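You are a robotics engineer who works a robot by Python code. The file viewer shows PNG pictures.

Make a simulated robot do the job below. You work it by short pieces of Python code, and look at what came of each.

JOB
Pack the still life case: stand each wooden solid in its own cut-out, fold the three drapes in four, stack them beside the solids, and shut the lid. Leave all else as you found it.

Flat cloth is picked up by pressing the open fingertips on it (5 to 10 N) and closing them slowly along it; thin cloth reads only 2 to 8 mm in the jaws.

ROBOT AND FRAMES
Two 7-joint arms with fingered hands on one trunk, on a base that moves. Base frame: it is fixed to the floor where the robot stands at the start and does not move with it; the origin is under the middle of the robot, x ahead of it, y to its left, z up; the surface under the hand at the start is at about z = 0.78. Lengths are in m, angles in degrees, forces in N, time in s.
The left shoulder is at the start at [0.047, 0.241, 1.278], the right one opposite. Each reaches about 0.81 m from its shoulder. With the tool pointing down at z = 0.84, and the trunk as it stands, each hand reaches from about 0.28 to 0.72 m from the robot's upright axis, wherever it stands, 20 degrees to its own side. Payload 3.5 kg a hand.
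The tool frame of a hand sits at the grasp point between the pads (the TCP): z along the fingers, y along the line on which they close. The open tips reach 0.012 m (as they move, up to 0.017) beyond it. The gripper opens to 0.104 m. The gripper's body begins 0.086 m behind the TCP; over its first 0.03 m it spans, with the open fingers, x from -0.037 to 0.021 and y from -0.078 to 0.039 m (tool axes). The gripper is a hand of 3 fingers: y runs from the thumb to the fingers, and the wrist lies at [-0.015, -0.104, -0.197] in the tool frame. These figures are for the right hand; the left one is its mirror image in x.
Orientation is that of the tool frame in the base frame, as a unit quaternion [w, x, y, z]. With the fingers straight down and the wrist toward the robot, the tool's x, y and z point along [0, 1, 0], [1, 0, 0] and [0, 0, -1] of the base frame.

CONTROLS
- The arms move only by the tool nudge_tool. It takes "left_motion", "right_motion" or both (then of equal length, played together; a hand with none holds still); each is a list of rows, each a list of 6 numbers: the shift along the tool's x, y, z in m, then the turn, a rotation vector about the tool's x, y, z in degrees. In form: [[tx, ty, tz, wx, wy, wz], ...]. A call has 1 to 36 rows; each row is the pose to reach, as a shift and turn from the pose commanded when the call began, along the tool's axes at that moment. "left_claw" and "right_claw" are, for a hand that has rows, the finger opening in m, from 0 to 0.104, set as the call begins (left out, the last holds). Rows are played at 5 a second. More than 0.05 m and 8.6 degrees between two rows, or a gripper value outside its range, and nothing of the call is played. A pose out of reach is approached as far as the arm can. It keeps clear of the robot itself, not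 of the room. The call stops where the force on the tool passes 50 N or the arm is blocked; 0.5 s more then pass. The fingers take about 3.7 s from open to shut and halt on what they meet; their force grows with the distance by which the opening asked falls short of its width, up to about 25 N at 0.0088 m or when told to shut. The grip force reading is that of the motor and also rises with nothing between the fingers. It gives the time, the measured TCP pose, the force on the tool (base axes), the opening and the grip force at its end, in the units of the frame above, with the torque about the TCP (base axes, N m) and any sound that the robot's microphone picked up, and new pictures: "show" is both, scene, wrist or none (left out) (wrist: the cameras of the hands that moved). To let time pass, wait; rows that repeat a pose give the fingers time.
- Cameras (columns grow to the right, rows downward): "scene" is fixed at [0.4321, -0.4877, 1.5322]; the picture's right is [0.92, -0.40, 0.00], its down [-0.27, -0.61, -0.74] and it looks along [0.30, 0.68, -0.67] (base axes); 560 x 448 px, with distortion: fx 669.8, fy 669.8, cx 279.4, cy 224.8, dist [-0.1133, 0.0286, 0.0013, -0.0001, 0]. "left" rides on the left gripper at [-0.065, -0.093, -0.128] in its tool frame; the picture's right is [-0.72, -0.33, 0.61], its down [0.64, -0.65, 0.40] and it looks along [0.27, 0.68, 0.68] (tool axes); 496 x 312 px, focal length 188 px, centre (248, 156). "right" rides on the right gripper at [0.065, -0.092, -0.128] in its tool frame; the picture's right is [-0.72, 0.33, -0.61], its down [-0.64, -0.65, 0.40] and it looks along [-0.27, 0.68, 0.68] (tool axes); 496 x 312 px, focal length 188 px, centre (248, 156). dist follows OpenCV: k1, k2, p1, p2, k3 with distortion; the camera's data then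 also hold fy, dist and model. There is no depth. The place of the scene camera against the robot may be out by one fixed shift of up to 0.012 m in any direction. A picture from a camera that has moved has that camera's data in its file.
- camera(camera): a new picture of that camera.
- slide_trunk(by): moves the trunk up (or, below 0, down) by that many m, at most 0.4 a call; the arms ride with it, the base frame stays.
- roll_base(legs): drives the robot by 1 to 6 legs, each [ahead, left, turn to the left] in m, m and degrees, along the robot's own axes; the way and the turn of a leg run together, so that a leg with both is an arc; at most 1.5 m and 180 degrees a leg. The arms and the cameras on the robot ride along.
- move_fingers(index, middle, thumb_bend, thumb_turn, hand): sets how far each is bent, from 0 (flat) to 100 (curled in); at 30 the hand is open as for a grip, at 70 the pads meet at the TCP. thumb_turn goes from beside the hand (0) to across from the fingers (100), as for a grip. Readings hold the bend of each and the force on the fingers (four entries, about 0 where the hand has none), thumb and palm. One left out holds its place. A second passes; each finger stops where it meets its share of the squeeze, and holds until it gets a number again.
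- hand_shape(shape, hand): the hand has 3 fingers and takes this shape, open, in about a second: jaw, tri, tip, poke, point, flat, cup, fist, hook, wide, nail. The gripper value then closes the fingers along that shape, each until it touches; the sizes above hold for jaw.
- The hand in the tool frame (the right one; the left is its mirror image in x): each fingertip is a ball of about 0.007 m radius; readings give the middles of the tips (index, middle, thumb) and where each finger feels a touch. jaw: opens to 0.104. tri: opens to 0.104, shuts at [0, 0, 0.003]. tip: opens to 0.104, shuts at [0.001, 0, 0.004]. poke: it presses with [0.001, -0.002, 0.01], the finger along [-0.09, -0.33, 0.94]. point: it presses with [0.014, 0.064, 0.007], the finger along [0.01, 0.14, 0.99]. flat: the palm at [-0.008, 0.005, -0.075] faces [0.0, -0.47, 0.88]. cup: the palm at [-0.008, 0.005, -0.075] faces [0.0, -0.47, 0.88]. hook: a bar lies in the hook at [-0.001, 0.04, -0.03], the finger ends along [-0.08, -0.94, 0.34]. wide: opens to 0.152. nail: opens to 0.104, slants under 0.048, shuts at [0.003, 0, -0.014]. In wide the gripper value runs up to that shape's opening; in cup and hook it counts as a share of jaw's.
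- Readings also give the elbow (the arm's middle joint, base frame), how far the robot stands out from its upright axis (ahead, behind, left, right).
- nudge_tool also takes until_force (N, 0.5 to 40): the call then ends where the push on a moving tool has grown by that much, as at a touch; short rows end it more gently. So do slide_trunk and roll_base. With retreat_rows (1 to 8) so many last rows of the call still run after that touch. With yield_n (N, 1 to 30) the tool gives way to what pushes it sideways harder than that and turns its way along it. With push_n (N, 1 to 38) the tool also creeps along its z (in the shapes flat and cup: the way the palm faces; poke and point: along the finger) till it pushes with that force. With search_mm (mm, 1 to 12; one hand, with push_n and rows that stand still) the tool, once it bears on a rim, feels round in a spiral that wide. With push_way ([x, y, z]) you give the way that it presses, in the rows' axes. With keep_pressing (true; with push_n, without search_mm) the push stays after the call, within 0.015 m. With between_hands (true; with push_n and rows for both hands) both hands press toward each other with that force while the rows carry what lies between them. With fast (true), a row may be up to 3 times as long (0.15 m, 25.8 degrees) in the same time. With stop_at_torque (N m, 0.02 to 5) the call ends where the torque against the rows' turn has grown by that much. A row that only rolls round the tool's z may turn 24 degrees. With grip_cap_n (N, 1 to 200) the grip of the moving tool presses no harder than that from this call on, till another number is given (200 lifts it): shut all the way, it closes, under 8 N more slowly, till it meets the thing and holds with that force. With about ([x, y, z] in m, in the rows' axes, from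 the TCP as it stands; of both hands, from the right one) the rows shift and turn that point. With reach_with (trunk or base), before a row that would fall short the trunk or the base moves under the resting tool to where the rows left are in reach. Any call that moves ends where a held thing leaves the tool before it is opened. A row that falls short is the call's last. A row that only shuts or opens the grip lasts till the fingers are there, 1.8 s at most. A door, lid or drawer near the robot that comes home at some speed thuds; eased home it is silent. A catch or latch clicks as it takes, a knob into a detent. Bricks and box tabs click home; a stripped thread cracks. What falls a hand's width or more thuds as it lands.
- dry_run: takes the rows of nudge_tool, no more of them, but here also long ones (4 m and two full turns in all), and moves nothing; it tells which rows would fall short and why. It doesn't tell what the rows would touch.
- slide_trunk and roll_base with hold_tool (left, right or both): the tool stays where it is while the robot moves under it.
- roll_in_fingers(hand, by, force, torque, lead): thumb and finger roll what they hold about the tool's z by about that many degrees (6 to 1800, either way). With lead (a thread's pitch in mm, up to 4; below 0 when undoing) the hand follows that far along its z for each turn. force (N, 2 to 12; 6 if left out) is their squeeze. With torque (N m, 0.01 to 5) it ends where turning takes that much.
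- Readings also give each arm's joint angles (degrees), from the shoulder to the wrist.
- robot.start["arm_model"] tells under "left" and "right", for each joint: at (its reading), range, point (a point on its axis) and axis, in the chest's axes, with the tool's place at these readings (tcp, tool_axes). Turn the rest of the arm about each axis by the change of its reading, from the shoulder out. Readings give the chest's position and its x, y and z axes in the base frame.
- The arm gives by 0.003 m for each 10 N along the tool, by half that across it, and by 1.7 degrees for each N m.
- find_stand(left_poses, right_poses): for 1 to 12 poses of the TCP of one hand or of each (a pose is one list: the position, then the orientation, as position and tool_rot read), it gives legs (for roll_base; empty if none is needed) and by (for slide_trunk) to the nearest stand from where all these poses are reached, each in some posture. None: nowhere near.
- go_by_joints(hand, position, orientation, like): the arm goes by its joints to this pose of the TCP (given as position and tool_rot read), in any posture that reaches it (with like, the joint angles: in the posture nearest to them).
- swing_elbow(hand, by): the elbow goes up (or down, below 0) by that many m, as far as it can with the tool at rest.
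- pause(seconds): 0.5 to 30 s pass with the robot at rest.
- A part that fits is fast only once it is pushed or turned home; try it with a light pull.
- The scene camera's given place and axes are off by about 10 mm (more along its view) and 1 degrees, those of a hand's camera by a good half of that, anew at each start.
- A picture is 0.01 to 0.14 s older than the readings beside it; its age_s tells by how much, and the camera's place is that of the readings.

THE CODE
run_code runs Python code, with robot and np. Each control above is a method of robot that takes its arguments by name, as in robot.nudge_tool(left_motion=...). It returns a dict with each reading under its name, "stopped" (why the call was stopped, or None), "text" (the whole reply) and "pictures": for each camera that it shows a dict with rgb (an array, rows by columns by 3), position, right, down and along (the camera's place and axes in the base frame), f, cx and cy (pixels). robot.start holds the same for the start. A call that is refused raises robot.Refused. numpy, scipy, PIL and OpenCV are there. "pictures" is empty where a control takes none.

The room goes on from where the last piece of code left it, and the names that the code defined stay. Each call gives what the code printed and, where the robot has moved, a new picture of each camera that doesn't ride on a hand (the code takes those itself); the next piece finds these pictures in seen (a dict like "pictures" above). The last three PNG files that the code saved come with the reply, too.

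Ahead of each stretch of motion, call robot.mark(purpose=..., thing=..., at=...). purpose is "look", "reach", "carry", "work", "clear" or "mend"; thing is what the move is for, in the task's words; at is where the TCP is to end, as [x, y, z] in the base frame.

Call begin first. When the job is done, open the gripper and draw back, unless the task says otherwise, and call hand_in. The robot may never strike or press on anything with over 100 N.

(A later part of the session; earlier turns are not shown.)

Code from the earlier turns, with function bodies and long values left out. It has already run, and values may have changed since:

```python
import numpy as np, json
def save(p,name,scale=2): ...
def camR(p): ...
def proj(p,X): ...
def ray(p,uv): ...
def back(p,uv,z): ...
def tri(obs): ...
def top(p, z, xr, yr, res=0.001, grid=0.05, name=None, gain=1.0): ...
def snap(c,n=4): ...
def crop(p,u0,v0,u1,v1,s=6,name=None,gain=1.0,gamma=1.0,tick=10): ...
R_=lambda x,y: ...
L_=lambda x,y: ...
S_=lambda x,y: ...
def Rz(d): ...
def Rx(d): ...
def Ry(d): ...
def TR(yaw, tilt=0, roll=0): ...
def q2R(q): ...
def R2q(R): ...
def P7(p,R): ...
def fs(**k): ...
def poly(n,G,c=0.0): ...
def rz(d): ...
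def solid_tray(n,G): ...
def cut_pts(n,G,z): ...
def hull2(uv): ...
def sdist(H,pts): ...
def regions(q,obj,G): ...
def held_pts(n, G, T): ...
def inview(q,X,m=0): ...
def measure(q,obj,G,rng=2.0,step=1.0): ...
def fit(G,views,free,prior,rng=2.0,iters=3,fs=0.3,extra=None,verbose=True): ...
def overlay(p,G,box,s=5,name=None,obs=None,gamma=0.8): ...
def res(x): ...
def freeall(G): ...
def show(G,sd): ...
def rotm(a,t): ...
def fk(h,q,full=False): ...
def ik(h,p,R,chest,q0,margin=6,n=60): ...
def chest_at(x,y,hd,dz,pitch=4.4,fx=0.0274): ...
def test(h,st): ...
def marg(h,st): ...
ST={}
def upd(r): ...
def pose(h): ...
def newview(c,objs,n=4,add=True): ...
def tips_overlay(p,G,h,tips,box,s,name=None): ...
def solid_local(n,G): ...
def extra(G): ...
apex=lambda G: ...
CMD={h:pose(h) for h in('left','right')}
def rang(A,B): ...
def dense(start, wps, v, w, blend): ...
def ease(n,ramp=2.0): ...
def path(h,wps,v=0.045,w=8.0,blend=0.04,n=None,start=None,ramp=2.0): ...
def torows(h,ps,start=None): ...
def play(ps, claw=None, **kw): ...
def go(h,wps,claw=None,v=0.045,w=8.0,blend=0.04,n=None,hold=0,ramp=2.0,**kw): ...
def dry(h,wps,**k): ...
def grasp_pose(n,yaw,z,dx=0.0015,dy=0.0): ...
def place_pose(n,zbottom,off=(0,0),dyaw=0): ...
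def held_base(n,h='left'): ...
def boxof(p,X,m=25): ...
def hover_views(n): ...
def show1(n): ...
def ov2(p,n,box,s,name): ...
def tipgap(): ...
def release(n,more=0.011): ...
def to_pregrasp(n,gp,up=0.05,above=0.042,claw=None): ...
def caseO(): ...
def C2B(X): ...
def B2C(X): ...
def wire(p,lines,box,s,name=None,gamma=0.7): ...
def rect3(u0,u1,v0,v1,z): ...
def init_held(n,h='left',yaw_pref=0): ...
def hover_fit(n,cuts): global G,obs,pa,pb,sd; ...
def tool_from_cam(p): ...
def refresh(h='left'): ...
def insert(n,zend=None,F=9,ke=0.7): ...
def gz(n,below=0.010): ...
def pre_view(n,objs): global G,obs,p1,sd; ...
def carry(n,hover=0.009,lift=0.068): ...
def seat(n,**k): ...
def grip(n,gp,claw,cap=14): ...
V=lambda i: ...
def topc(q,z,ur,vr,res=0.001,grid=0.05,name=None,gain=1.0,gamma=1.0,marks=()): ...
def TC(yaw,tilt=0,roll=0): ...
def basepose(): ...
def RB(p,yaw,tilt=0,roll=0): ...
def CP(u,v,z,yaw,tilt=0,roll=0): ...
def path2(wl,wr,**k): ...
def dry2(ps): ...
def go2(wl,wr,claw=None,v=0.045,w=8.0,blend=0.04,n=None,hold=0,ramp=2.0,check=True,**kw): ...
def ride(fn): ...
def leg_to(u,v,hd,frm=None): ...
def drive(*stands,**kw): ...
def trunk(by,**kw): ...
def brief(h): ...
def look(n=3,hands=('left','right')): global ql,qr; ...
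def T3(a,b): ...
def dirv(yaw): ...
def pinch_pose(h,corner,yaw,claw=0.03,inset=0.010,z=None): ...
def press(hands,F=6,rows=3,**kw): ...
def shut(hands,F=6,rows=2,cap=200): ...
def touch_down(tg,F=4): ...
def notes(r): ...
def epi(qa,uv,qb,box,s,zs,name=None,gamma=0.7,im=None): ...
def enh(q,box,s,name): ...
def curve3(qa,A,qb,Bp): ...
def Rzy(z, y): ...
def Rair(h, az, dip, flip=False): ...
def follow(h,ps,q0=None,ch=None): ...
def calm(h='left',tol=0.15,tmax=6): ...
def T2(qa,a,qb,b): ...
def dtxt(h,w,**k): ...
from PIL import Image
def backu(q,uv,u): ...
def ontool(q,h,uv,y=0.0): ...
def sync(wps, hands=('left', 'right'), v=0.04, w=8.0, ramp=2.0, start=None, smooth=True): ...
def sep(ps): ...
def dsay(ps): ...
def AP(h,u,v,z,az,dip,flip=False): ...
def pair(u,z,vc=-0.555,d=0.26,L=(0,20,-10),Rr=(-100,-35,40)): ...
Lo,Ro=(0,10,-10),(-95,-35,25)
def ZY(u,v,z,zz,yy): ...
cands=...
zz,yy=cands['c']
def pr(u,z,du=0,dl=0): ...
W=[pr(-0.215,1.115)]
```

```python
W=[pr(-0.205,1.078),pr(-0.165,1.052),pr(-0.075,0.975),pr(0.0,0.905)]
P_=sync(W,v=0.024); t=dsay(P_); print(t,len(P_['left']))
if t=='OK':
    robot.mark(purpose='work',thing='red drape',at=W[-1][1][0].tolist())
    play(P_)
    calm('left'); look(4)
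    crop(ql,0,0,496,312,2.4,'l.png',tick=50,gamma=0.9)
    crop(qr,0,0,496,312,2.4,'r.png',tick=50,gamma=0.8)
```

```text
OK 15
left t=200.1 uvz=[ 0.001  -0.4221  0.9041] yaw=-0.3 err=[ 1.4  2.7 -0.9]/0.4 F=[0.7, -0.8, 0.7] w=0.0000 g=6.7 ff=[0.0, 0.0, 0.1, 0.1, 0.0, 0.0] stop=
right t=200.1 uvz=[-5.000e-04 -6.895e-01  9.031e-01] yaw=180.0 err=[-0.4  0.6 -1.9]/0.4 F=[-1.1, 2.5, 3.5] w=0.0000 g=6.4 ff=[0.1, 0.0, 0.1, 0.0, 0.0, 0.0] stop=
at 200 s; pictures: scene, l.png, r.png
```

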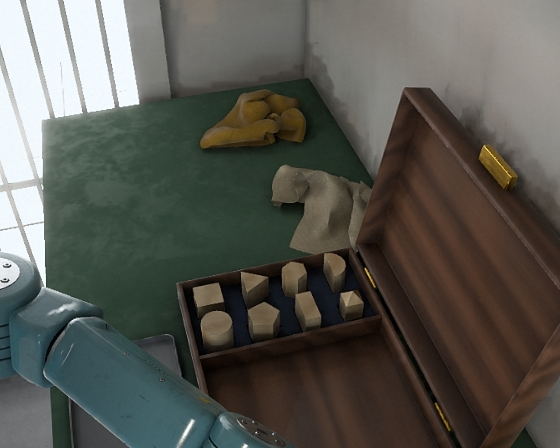

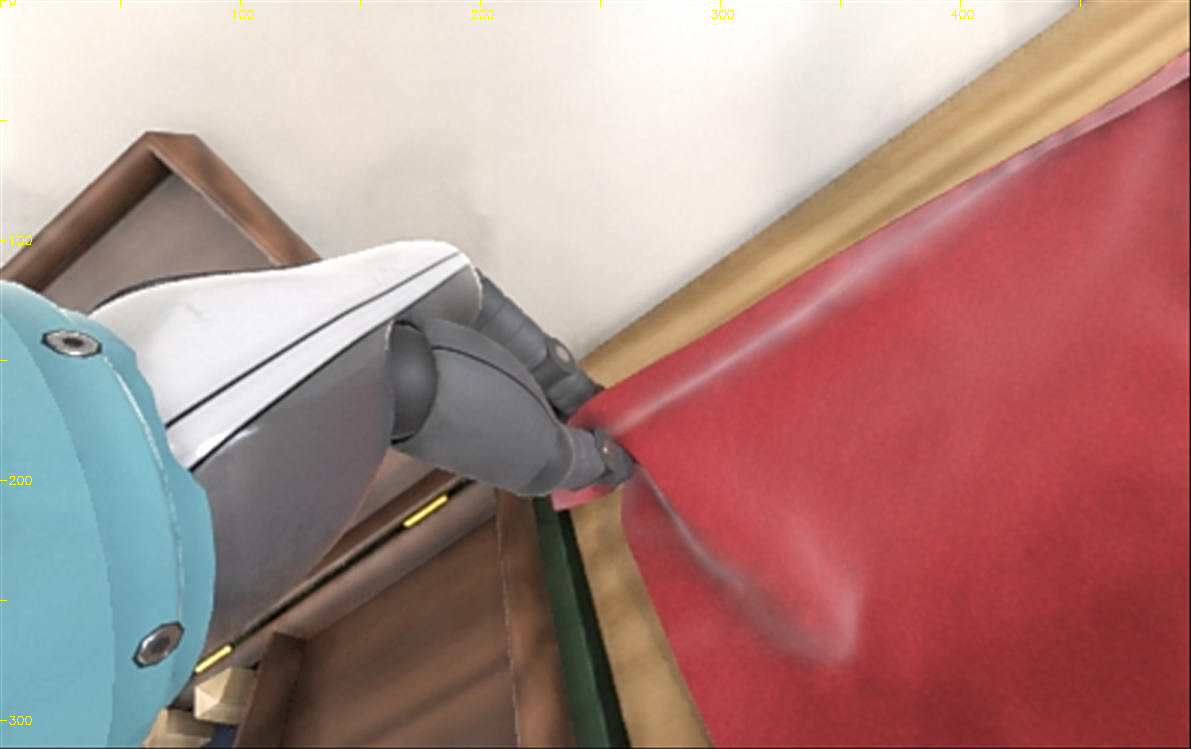

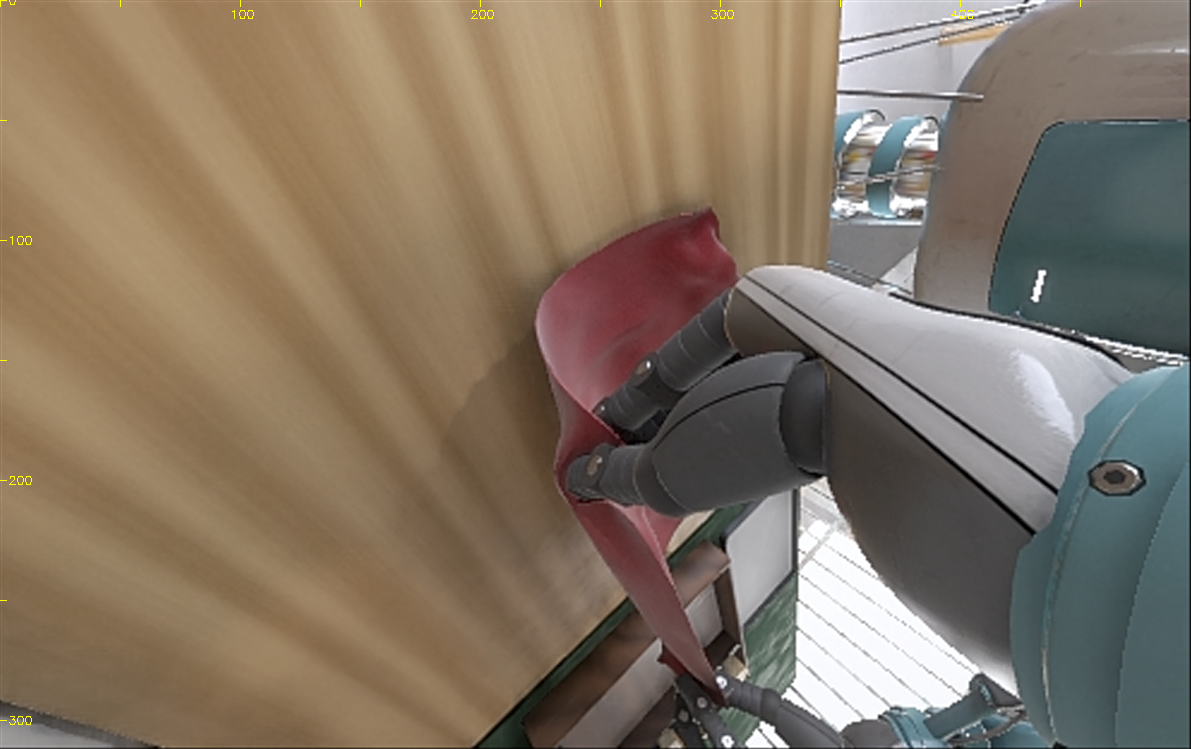

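```python
topc(qr,0.783,(-0.3,0.08),(-0.78,-0.32),0.0005,0.05,'r.png',gamma=0.8)
topc(ql,0.783,(-0.3,0.08),(-0.78,-0.32),0.0005,0.05,'l.png',gamma=0.9)
for p in((296,86),(306,112),(270,93),(240,110)): print(B2C(back(qr,np.array(p,float),0.784)).round(3))
for p in((296,311),(278,268),(262,228)): print(B2C(back(ql,np.array(p,float),0.784)).round(3))
```

```text
[-0.202 -0.688  0.784]
[-0.222 -0.627  0.784]
[-0.142 -0.702  0.784]
[-0.081 -0.704  0.784]
[-0.067 -0.381  0.784]
[-0.022 -0.378  0.784]
[ 0.036 -0.377  0.784]
at 200 s; pictures: r.png, l.png
```

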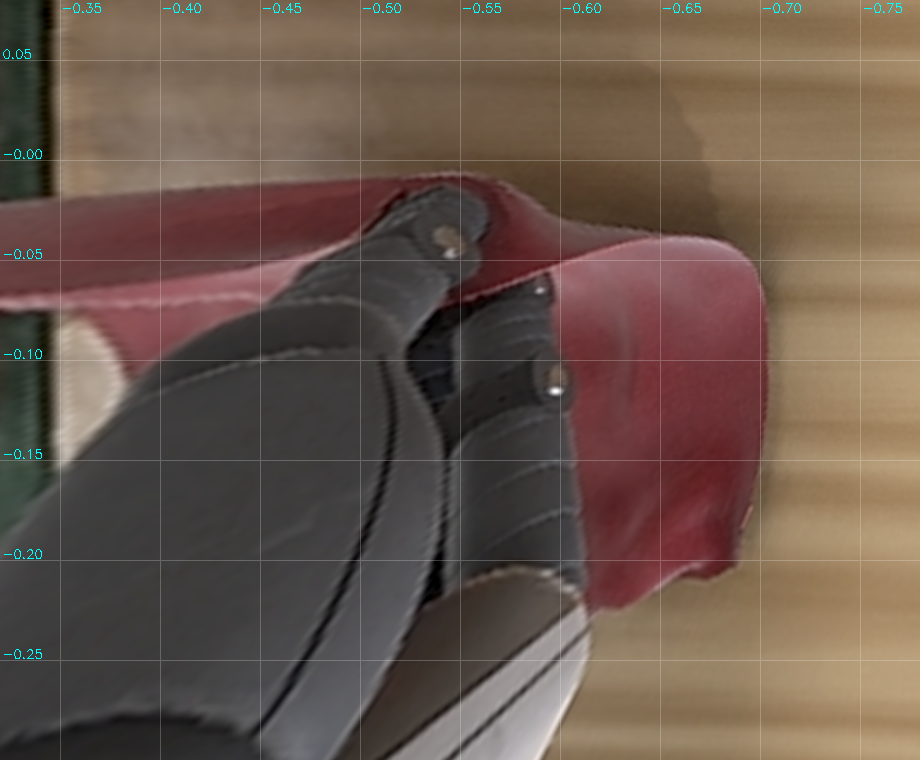

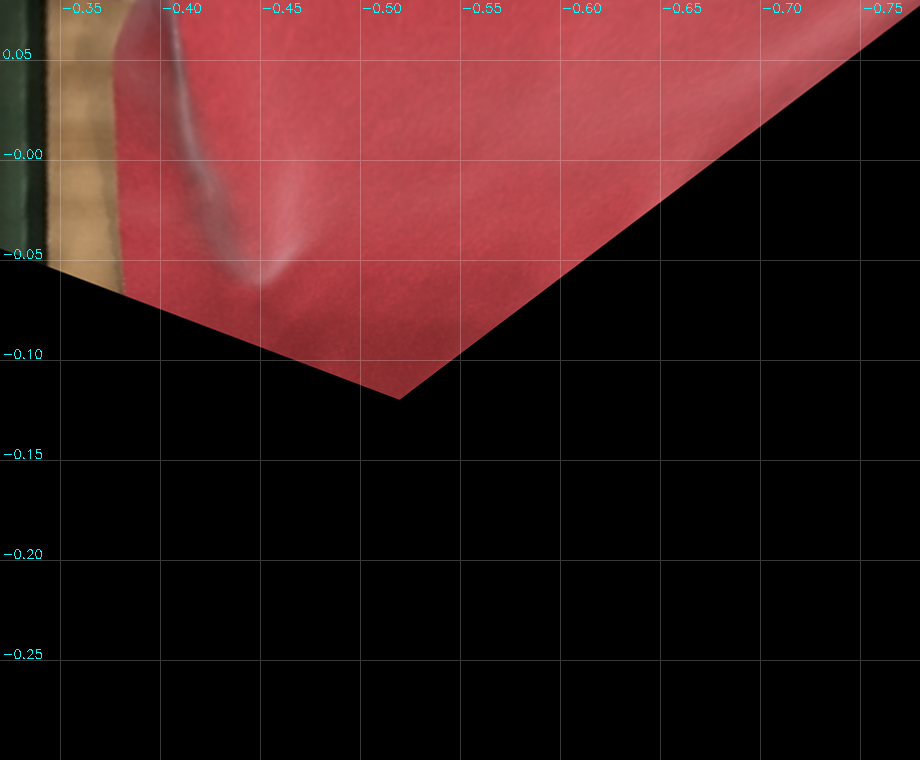

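```python
def pr2(u,z,vl=-0.412,vr=-0.68,t=25,ur=None,zr=None): return (CP(u,vl,z,0,t,-10),ZY(u if ur is None else ur,vr,z if zr is None else zr,zz,yy))
W=[pr2(-0.06,0.897,-0.42,-0.686,15),pr2(-0.13,0.875,-0.415,-0.682,22),pr2(-0.175,0.838,t=28)]
P_=sync(W,v=0.022); t=dsay(P_); print(t,len(P_['left']))
if t=='OK':
    robot.mark(purpose='work',thing='red drape',at=W[-1][1][0].tolist())
    play(P_)
    calm('left'); look(4)
    crop(ql,0,0,496,312,2.4,'l.png',tick=50,gamma=0.9)
    crop(qr,0,0,496,312,2.4,'r.png',tick=50,gamma=0.8)
    topc(ql,0.783,(-0.3,0.08),(-0.78,-0.32),0.0005,0.05,'l2.png',gamma=0.9)
```

```text
OK 11
left t=202.7 uvz=[-0.1735 -0.4082  0.8369] yaw=-0.3 err=[ 2.   3.5 -1.1]/0.5 F=[0.8, -0.1, 0.0] w=0.0000 g=6.1 ff=[0.0, 0.0, 0.0, 0.0, 0.1, 0.0] stop=
right t=202.7 uvz=[-0.1759 -0.6799  0.8371] yaw=179.8 err=[-0.9  0.2 -0.9]/0.4 F=[-0.9, 3.0, 3.4] w=0.0000 g=6.8 ff=[0.0, 0.1, 0.1, 0.1, 0.0, 0.0] stop=
at 203 s; pictures: scene, l.png, r.png, l2.png
```

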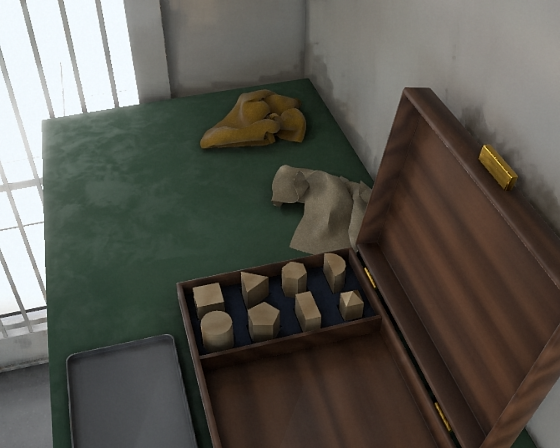

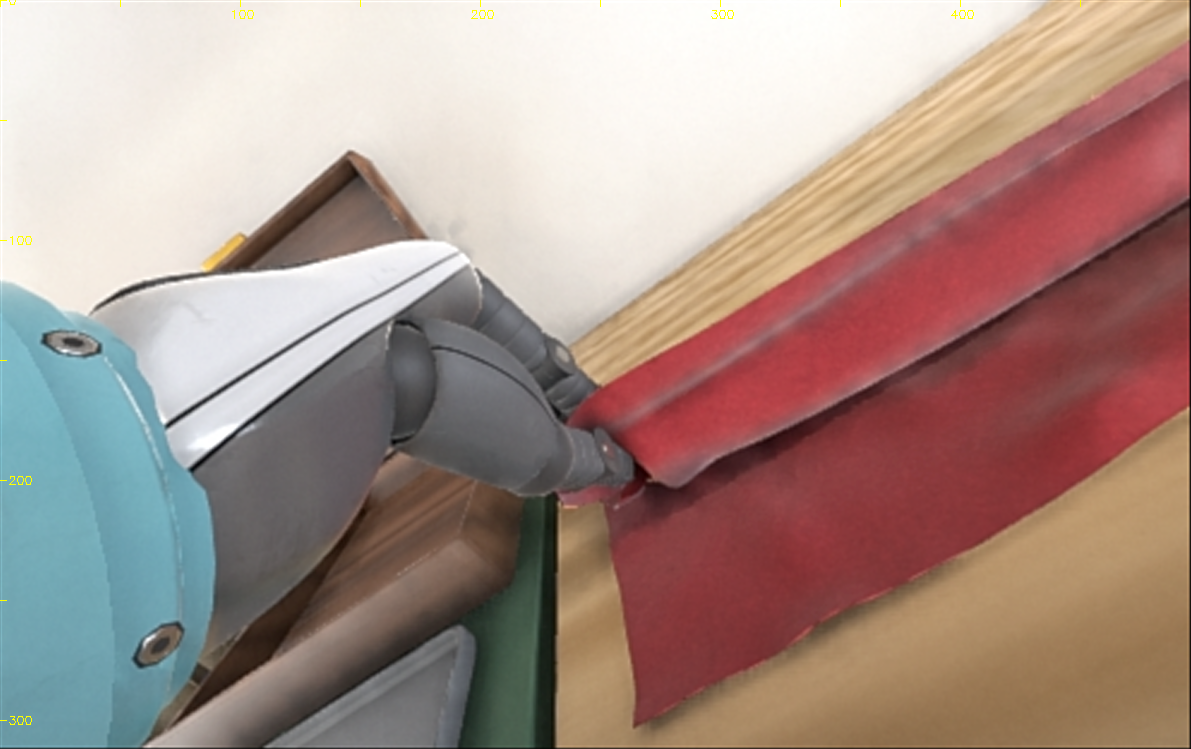

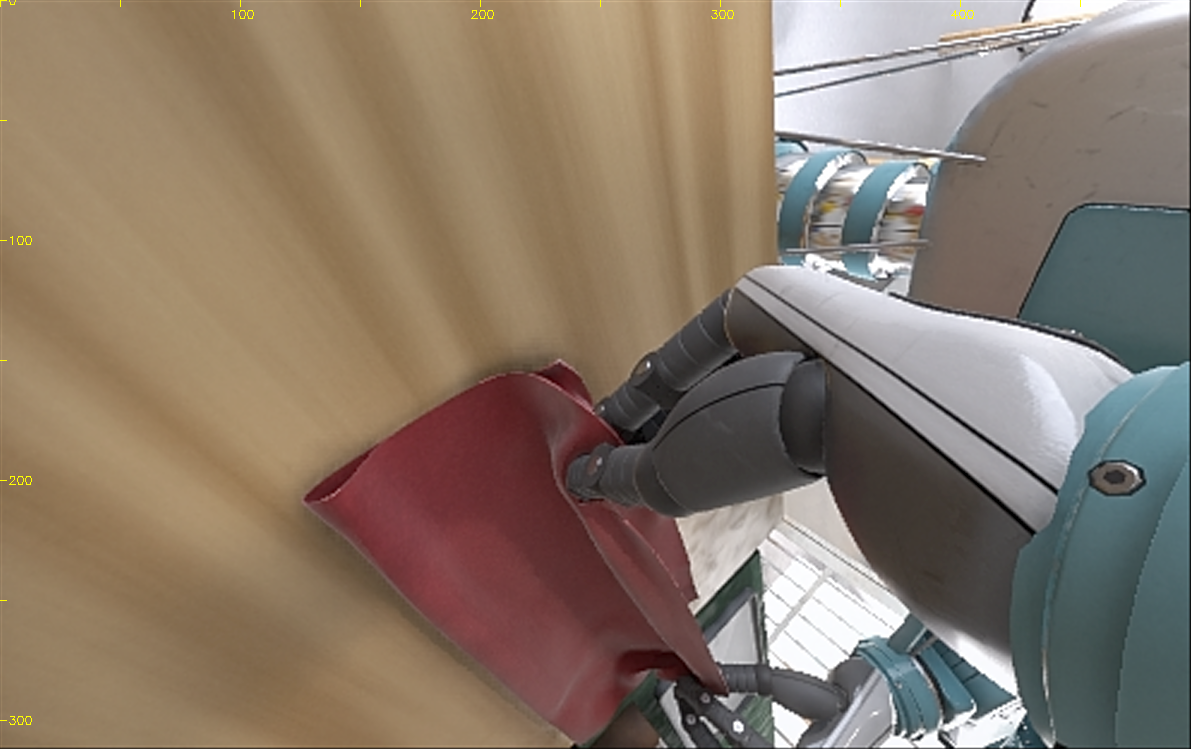

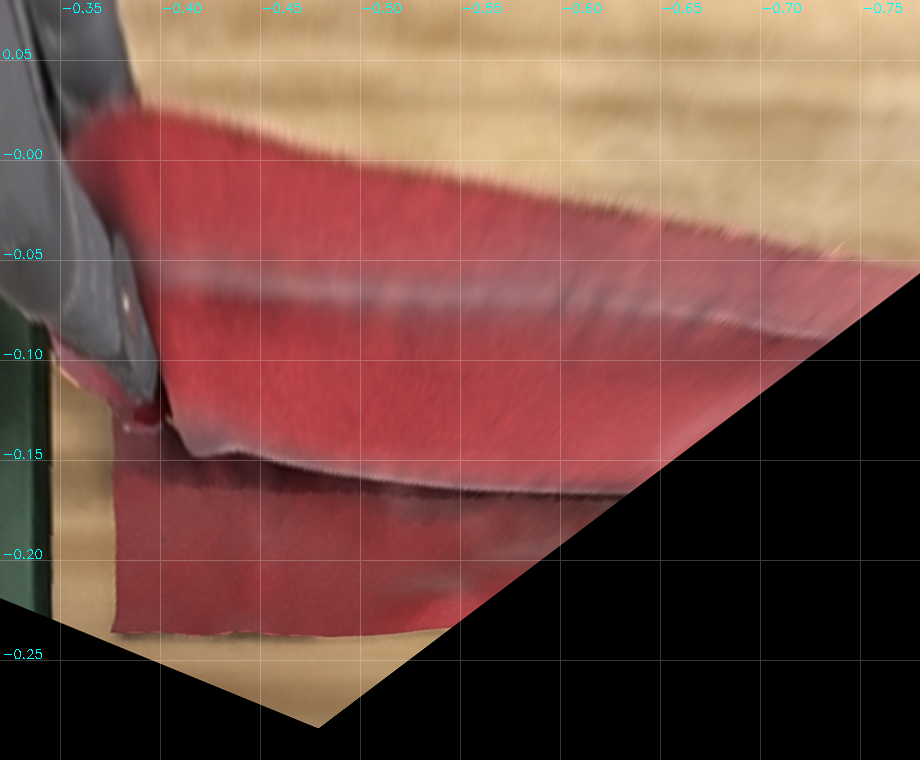

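```python
topc(qr,0.787,(-0.3,0.05),(-0.78,-0.32),0.0005,0.05,'r.png',gamma=0.8)
for p in((127,209),(165,255),(238,310)): print(B2C(back(qr,np.array(p,float),0.79)).round(3))
print('corner C tab',T3((232,207),(302,289)), [ontool(ql,'left',uv,0.0).round(3).tolist() for uv in((232,208),(240,170),(260,157))])
```

```text
[-0.083 -0.705  0.79 ]
[-0.074 -0.628  0.79 ]
[-0.079 -0.372  0.79 ]
corner C tab (array([-0.1951, -0.3881,  0.846 ]), array([-5.8, -5.2, -1.6, -3.9])) [[0.035, 0.0, 0.011], [-0.007, -0.0, -0.023], [-0.026, 0.0, -0.019]]
at 203 s; pictures: r.png
```

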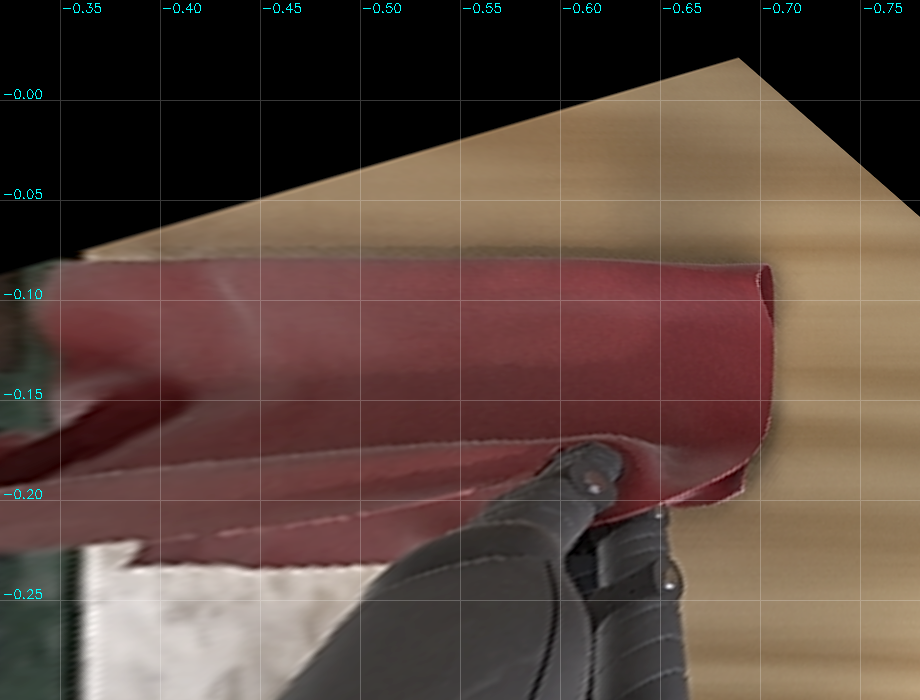

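```python
W=[pr2(-0.198,0.82,t=28,zr=0.822,ur=-0.195),pr2(-0.209,0.802,t=28,zr=0.807,ur=-0.203)]
P_=sync(W,v=0.015); print(dsay(P_))
robot.mark(purpose='work',thing='red drape',at=W[-1][1][0].tolist())
play(P_)
W=[pr2(-0.245,0.812,-0.405,-0.69,t=26,zr=0.815,ur=-0.24),pr2(-0.265,0.87,-0.41,-0.70,t=15,zr=0.87,ur=-0.265)]
P_=sync(W,v=0.022); P_={h:[CMD[h]]*3+p for h,p in P_.items()}; t=dsay(P_); print(t)
if t=='OK':
    robot.mark(purpose='clear',thing='red drape',at=W[-1][1][0].tolist())
    play(P_,{'left':0.022,'right':0.022})
    calm('left'); look(4)
    crop(ql,0,0,496,312,2.4,'l.png',tick=50,gamma=0.9)
    crop(qr,0,0,496,312,2.4,'r.png',tick=50,gamma=0.8)
    topc(ql,0.785,(-0.3,0.0),(-0.76,-0.32),0.0005,0.05,'l2.png',gamma=0.9)
```

```text
OK
left t=204.4 uvz=[-0.2077 -0.4082  0.8004] yaw=-0.3 err=[ 1.8  3.6 -1.6]/0.4 F=[1.4, -0.5, 0.8] w=0.0000 g=6.9 ff=[0.0, 0.0, 0.0, 0.0, 0.0, 0.0] stop=
right t=204.4 uvz=[-0.2039 -0.6793  0.8055] yaw=179.9 err=[-0.8  0.8 -1.5]/0.4 F=[-1.2, 2.8, 3.6] w=0.0000 g=7.0 ff=[0.1, 0.0, 0.0, 0.0, 0.0, 0.0] stop=
left hand would fall short: row 8, 9, 10 (row 8: joint 4 at its end (1 is at the shoulder); short by 0.011 m and 2.0 degrees; the
at 204 s; pictures: scene
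```

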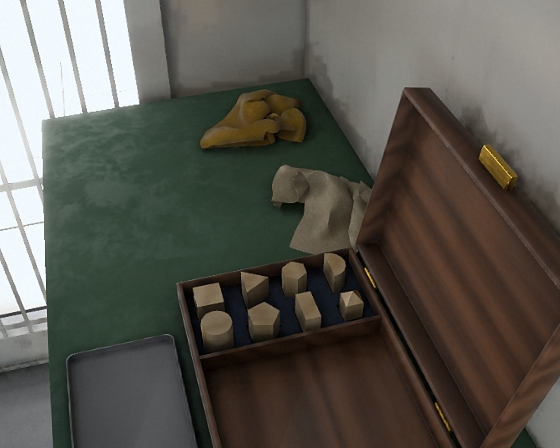

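```python
print(ST['left_joint angles'],ST['right_joint angles'])
W1=pr2(-0.245,0.812,-0.405,-0.69,t=24,zr=0.815,ur=-0.24)
W2=(CP(-0.245,-0.41,0.865,-25,10,-5),CP(-0.25,-0.69,0.87,-120,-35,20))
for ul,ur in((-0.21,-0.095),(-0.095,-0.21)):
  for nm,mid,Rr in(('+90',[(CP(-0.23,-0.43,0.90,-50,5,0),CP(-0.22,-0.68,0.91,-40,-10,5)),(CP(ul,-0.47,0.90,-75,0,0),CP(ur,-0.63,0.91,30,0,0))],(90,0,0)),('-90',[],(-90,-15,0))):
    W=[W1,W2]+mid+[(CP(ul,-0.54,0.87,-90,0,0),CP(ur,-0.54,0.87,*Rr)),(CP(ul,-0.54,0.792,-90,0,0),CP(ur,-0.54,0.792,Rr[0],0,0))]
    P_=sync(W,v=0.08,w=16); print(ul,nm,len(P_['left']),dsay(P_),follow('left',P_['left']),follow('right',P_['right']))
```

```text
[44.9, 50.0, -87.4, 128.7, -29.6, -71.2, 100.0] [101.4, 44.6, -121.9, 106.6, -69.6, 43.3, 26.1]
-0.21 +90 21 right hand would fall short: row 14, 15 (row 14: joint 5, 7 at its end (1 is at the shoulder); short by 0.002 m and 23.0 degrees;  (array([ 70.,  27., -82.,  95.,  81., -53., -29.]), 5) (array([ 105.,    5., -144.,   68., -161.,  -27., -108.]), 235)
-0.21 -90 12 right hand would fall short: row 11, 12 (row 11: joint 2 at its end (1 is at the shoulder); short by 0.016 m and 3.0 degrees; the  (array([ 73.,  28., -87.,  95.,  83., -49., -29.]), 8) (array([  73.,  -20.,  -64.,   28., -157.,  110.,  -43.]), 57)
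-0.095 +90 21 right hand would fall short: row 14, 15, 16 (row 14: joint 5, 7 at its end (1 is at the shoulder); short by 0.003 m and 27.0 degre (array([ 74.,  12., -75.,  58.,  94., -60., -57.]), 5) (array([ 113.,    8., -144.,   96., -161.,   -9., -105.]), 95)
-0.095 -90 12 OK (array([ 76.,  13., -80.,  58.,  99., -58., -57.]), 8) (array([  95.,  -17., -120.,   65.,  -87.,   98.,   -8.]), 0)
at 204 s; pictures: scene
```

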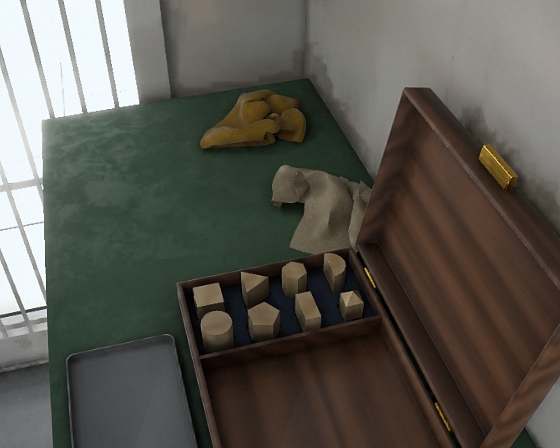

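```python
W2=(CP(-0.245,-0.41,0.865,-25,10,-5),CP(-0.25,-0.69,0.87,-200,-25,-30))
print(rang(W1[1][1],W2[1][1]),W1[1][1].round(2),W2[1][1].round(2))
for ul,ur in((-0.21,-0.095),(-0.095,-0.21)):
    W=[W1,W2,(CP(ul,-0.54,0.87,-90,0,0),CP(ur,-0.54,0.87,90,0,0)),(CP(ul,-0.54,0.792,-90,0,0),CP(ur,-0.54,0.792,90,0,0))]
    P_=sync(W,v=0.06,w=12); print(ul,len(P_['left']),dsay(P_),follow('left',P_['left']),follow('right',P_['right']),sep(P_))
```

```text
23.271466657787627 [[ 0.18 -0.83  0.52]
 [-0.87  0.11  0.48]
 [-0.46 -0.54 -0.7 ]] [[-0.22 -0.8   0.56]
 [-0.86  0.42  0.27]
 [-0.45 -0.42 -0.78]]
-0.21 14 OK (array([ 73.,  28., -87.,  95.,  83., -49., -29.]), 7) (array([ 85.,  12., -98.,  56., -63.,  49., 120.]), 0) [0.275 0.285 0.284 0.281 0.267 0.238 0.205 0.17  0.137 0.112 0.106 0.115
 0.115 0.115]
-0.095 14 OK (array([ 76.,  13., -79.,  58.,  98., -58., -57.]), 7) (array([  87.,   25., -105.,   95.,  -87.,   36.,  153.]), 0) [0.275 0.285 0.284 0.281 0.267 0.239 0.206 0.172 0.14  0.115 0.107 0.115
 0.115 0.115]
at 204 s; pictures: scene
```

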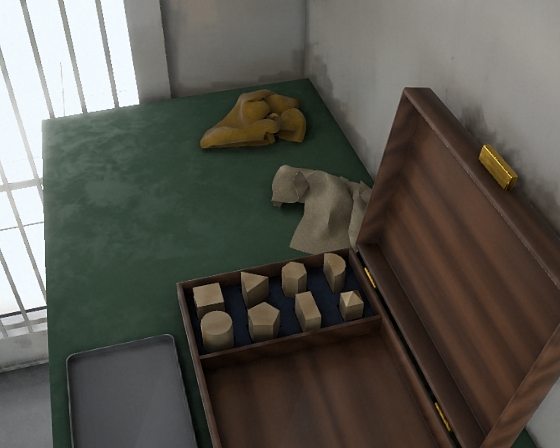

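```python
W=[W1,W2,(CP(-0.215,-0.53,0.885,-90,0,0),CP(-0.10,-0.55,0.885,90,0,0))]
P_=sync(W,v=0.026,w=8); P_={h:[CMD[h]]*3+p for h,p in P_.items()}; t=dsay(P_); print(t,len(P_['left']))
if t=='OK':
    robot.mark(purpose='clear',thing='red drape',at=W[-1][1][0].tolist())
    play(P_,{'left':0.024,'right':0.024})
    calm('left'); look(4)
    crop(ql,0,0,496,312,2.4,'l.png',tick=50,gamma=0.9)
    crop(qr,0,0,496,312,2.4,'r.png',tick=50,gamma=0.8)
    a=topc(ql,0.785,(-0.3,0.0),(-0.76,-0.32),0.0006,0.05,None,gamma=0.9);b=topc(qr,0.785,(-0.3,0.0),(-0.76,-0.32),0.0006,0.05,None,gamma=0.8)
    Image.fromarray(np.vstack([a,b])).save('t.png')
```

```text
OK 21
left t=209.8 uvz=[-0.2148 -0.5259  0.8833] yaw=-90.4 err=[ 0.8  4.1 -1.7]/0.5 F=[0.3, 0.1, 0.1] w=0.0229 g=0.0 ff=[0.0, 0.0, 0.0, 0.1, 0.0, 0.1] stop=
right t=209.8 uvz=[-0.1003 -0.5494  0.8837] yaw=89.9 err=[-0.2  0.6 -1.3]/0.3 F=[-0.1, 0.3, 0.2] w=0.0243 g=0.0 ff=[0.0, 0.0, 0.0, 0.0, 0.1, 0.0] stop=
at 210 s; pictures: scene, l.png, r.png, t.png
```

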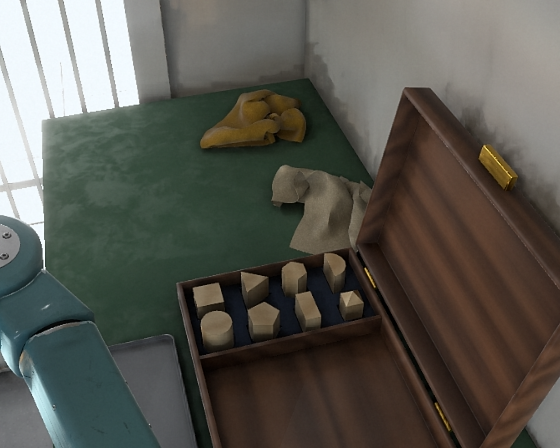

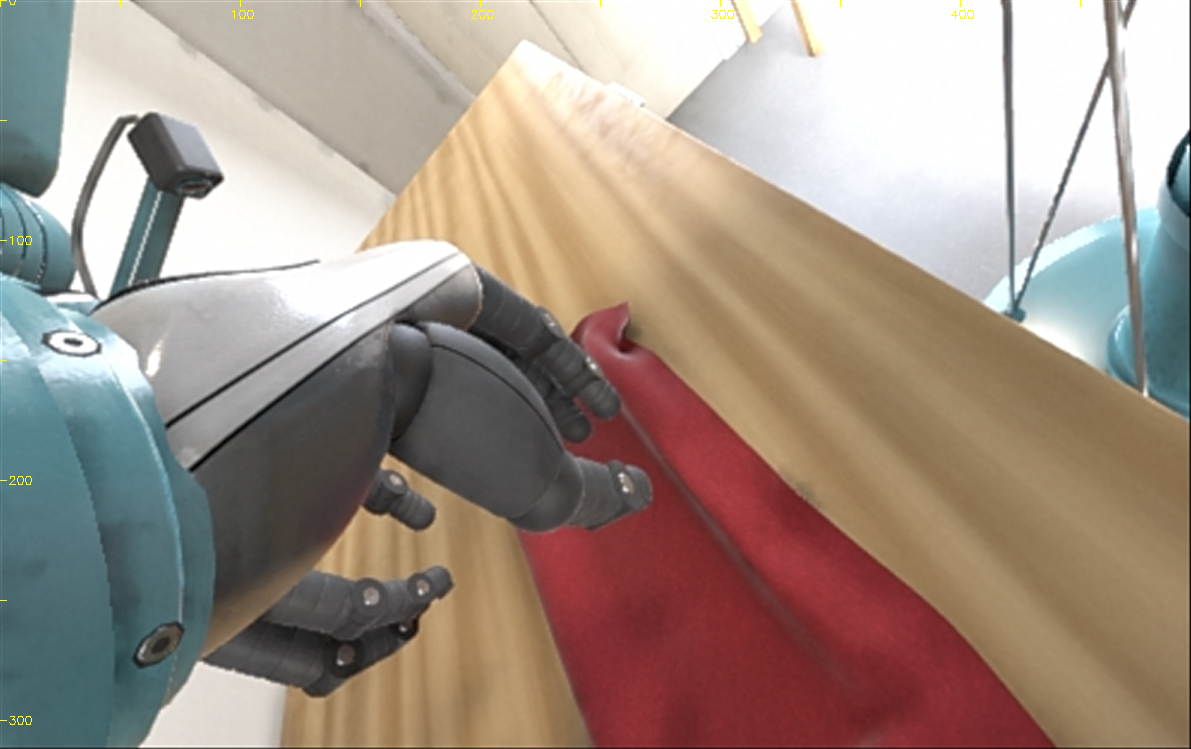

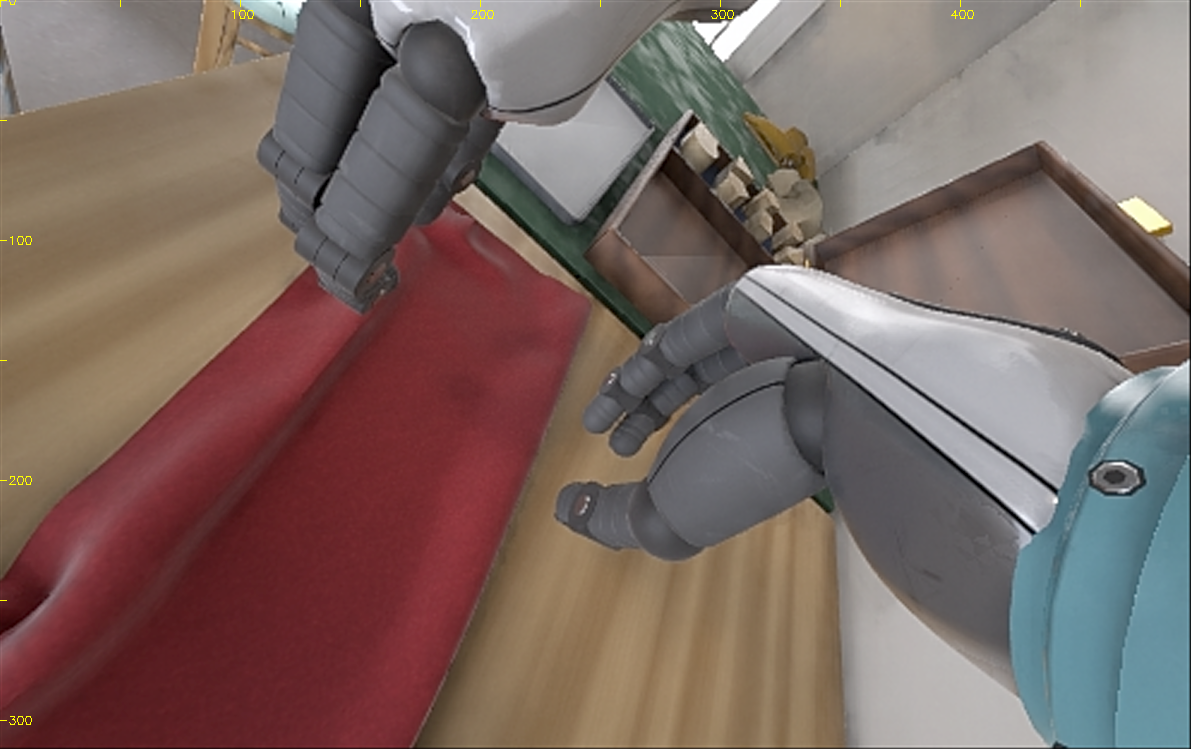

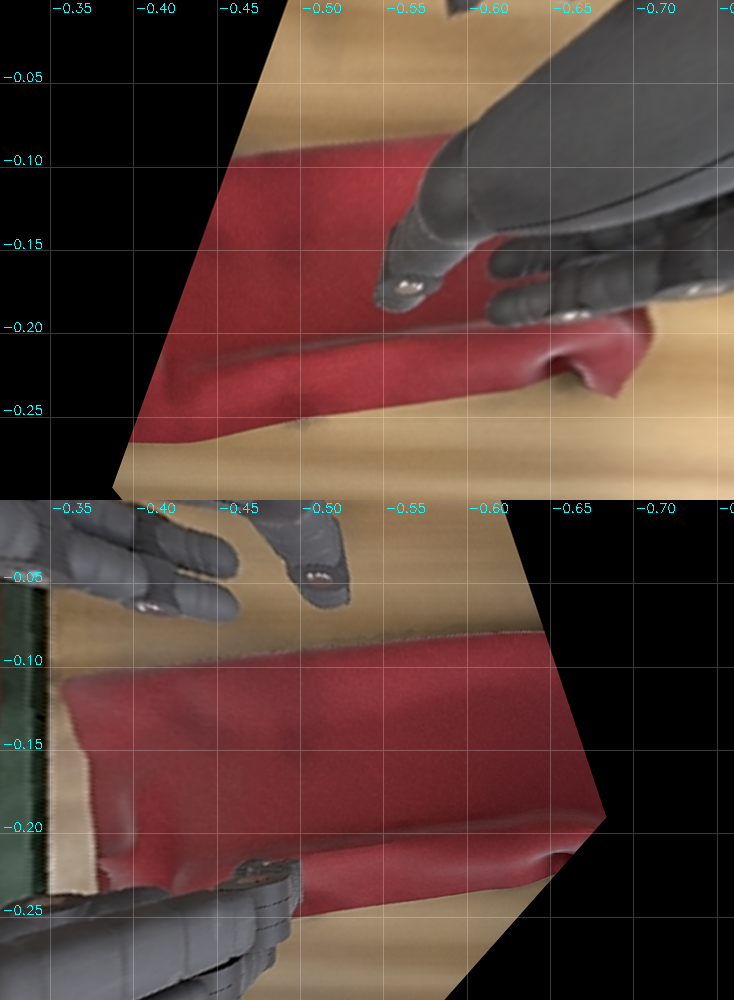

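```python
def PP(h,u,v,z,yaw,tilt=0,roll=0):
    P=CP(u,v,z,yaw,tilt,roll); return P[0]-P[1]@np.array([0.002 if h=='left' else -0.002,0,0]),P[1]
W=[(PP('left',-0.217,-0.546,0.83,-86),PP('right',-0.108,-0.537,0.83,94)),(PP('left',-0.217,-0.546,0.799,-86),PP('right',-0.108,-0.537,0.799,94))]
P_=sync(W,v=0.018); t=dsay(P_); print(t,len(P_['left']))
robot.mark(purpose='reach',thing='red drape',at=W[-1][1][0].tolist())
play(P_,{'left':0.058,'right':0.058})
robot.mark(purpose='work',thing='red drape',at=W[-1][1][0].tolist())
press(['left','right'],F=6,rows=3)
```

```text
OK 7
left t=211.7 uvz=[-0.2186 -0.5425  0.7973] yaw=-86.6 err=[ 0.9  3.5 -1.7]/0.6 F=[0.6, -0.2, 0.0] w=0.0562 g=0.1 ff=[0.0, 0.0, 0.1, 0.0, 0.0, 0.1] stop=
right t=211.7 uvz=[-0.1106 -0.5367  0.7982] yaw=93.7 err=[-0.5  0.5 -0.8]/0.4 F=[-0.1, 0.1, 0.6] w=0.0570 g=0.1 ff=[0.0, 0.1, 0.0, 0.0, 0.1, 0.0] stop=
left t=212.9 uvz=[-0.2186 -0.5426  0.7925] yaw=-86.6 err=[0. 0. 0.]/0.0 F=[-0.1, 1.1, 6.6] w=0.0571 g=0.0 ff=[0.0, 0.0, 0.0, 0.0, 0.1, 0.1] stop=
right t=212.9 uvz=[-0.1113 -0.5362  0.7944] yaw=93.7 err=[0. 0. 0.]/0.0 F=[-0.4, 0.4, 1.6] w=0.0578 g=0.0 ff=[0.0, 0.0, 0.0, 0.0, 0.0, 0.1] stop=
at 213 s; pictures: scene
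```

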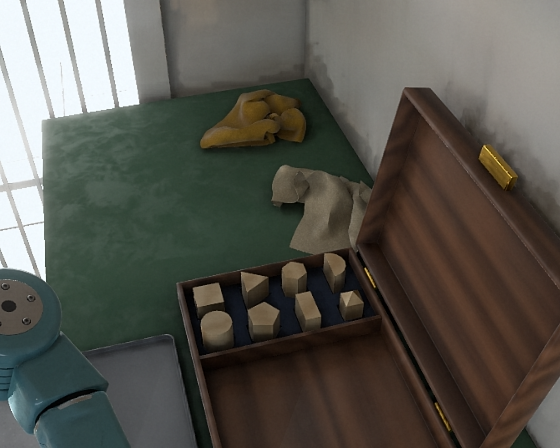

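```python
press(['right'],F=6,rows=3)
if ST['right_contact_force'][2]>4:
    shut(['left','right'],F=5,rows=2,cap=7)
    calm('left'); look(4)
    print(ST['left_fingertips'],ST['right_fingertips'])
    crop(ql,0,0,496,312,2.4,'l.png',tick=50,gamma=0.9)
    crop(qr,0,0,496,312,2.4,'r.png',tick=50,gamma=0.8)
```

```text
right t=214.3 uvz=[-0.1109 -0.5359  0.7925] yaw=93.7 err=[0. 0. 0.]/0.0 F=[-1.2, -0.1, 5.0] w=0.0581 g=0.1 ff=[0.0, 0.0, 0.1, 0.0, 0.0, 0.1] stop=
left t=217.7 uvz=[-0.218  -0.5434  0.7937] yaw=-86.6 err=[0. 0. 0.]/0.0 F=[1.4, -1.0, 5.0] w=0.0000 g=7.2 ff=[0.0, 0.0, 0.0, 0.0, 0.1, 0.0] stop=
right t=217.7 uvz=[-0.1108 -0.5356  0.7934] yaw=94.2 err=[0. 0. 0.]/0.0 F=[-0.2, 1.0, 4.8] w=0.0000 g=7.1 ff=[0.0, 0.1, 0.0, 0.1, 0.0, 0.0] stop=
[[-0.0061, 0.0026, 0.0043], [0.0122, 0.0047, 0.0045], [0.0003, -0.0116, 0.0039]] [[0.0078, 0.003, 0.004], [-0.0111, 0.002, 0.0039], [-0.0004, -0.0123, 0.0042]]
at 218 s; pictures: scene, l.png, r.png
```

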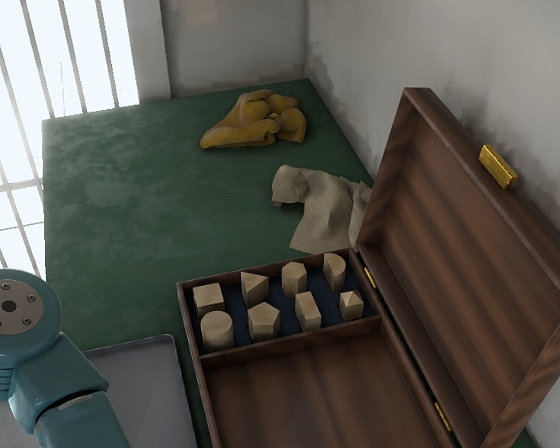

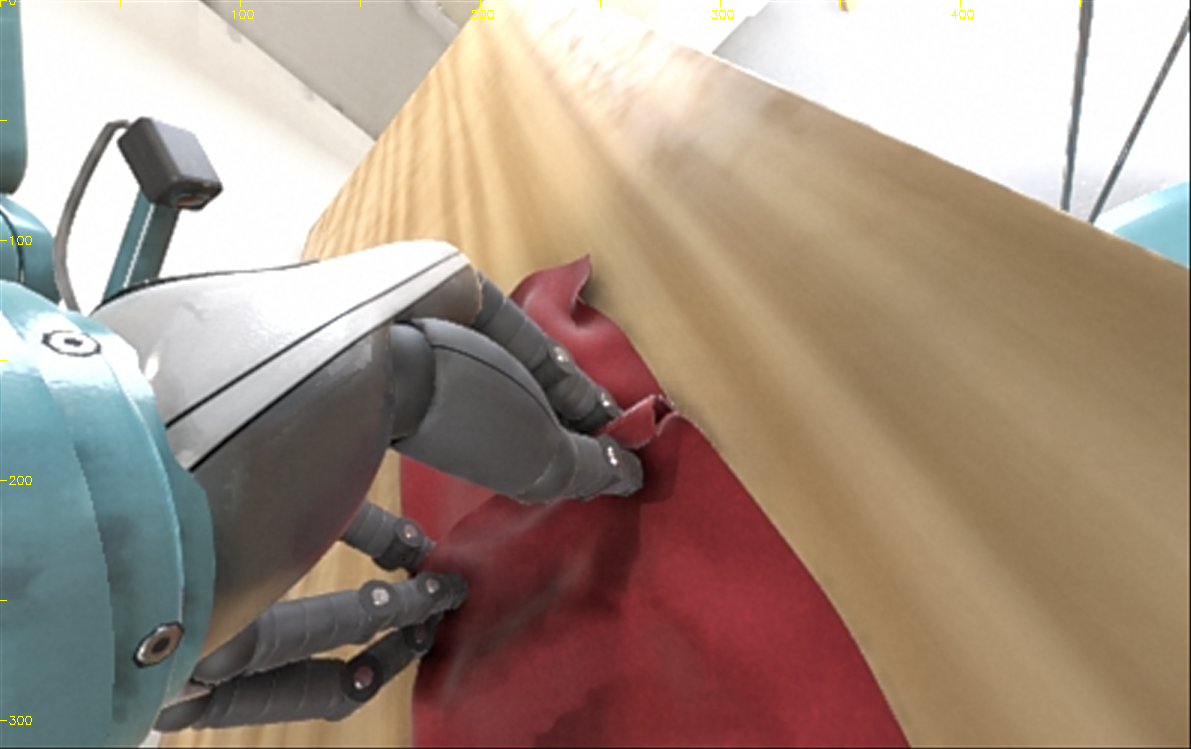

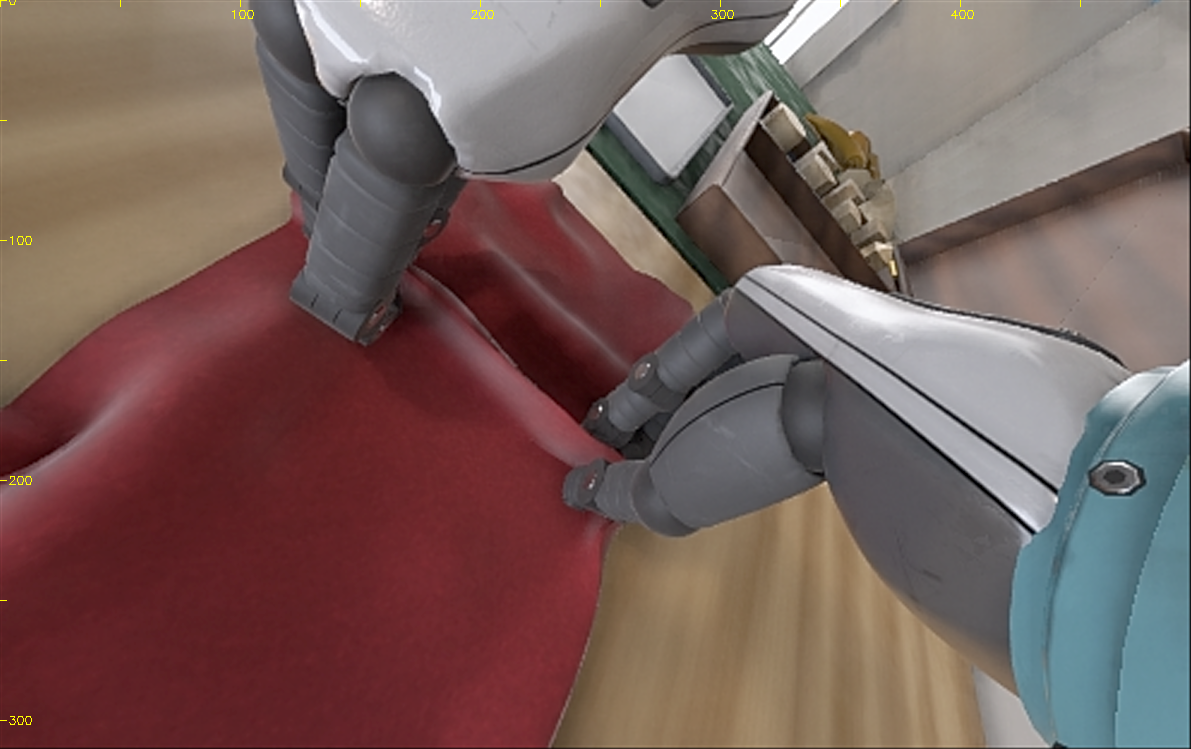

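```python
look(8)
crop(ql,235,140,315,215,13,'l.png',gamma=0.75)
a=topc(ql,0.785,(-0.3,0.0),(-0.76,-0.32),0.0006,0.05,None,gamma=0.9);b=topc(qr,0.785,(-0.3,0.0),(-0.76,-0.32),0.0006,0.05,None,gamma=0.8)
Image.fromarray(np.vstack([a,b])).save('t.png')
```

```text
at 218 s; pictures: l.png, t.png
```

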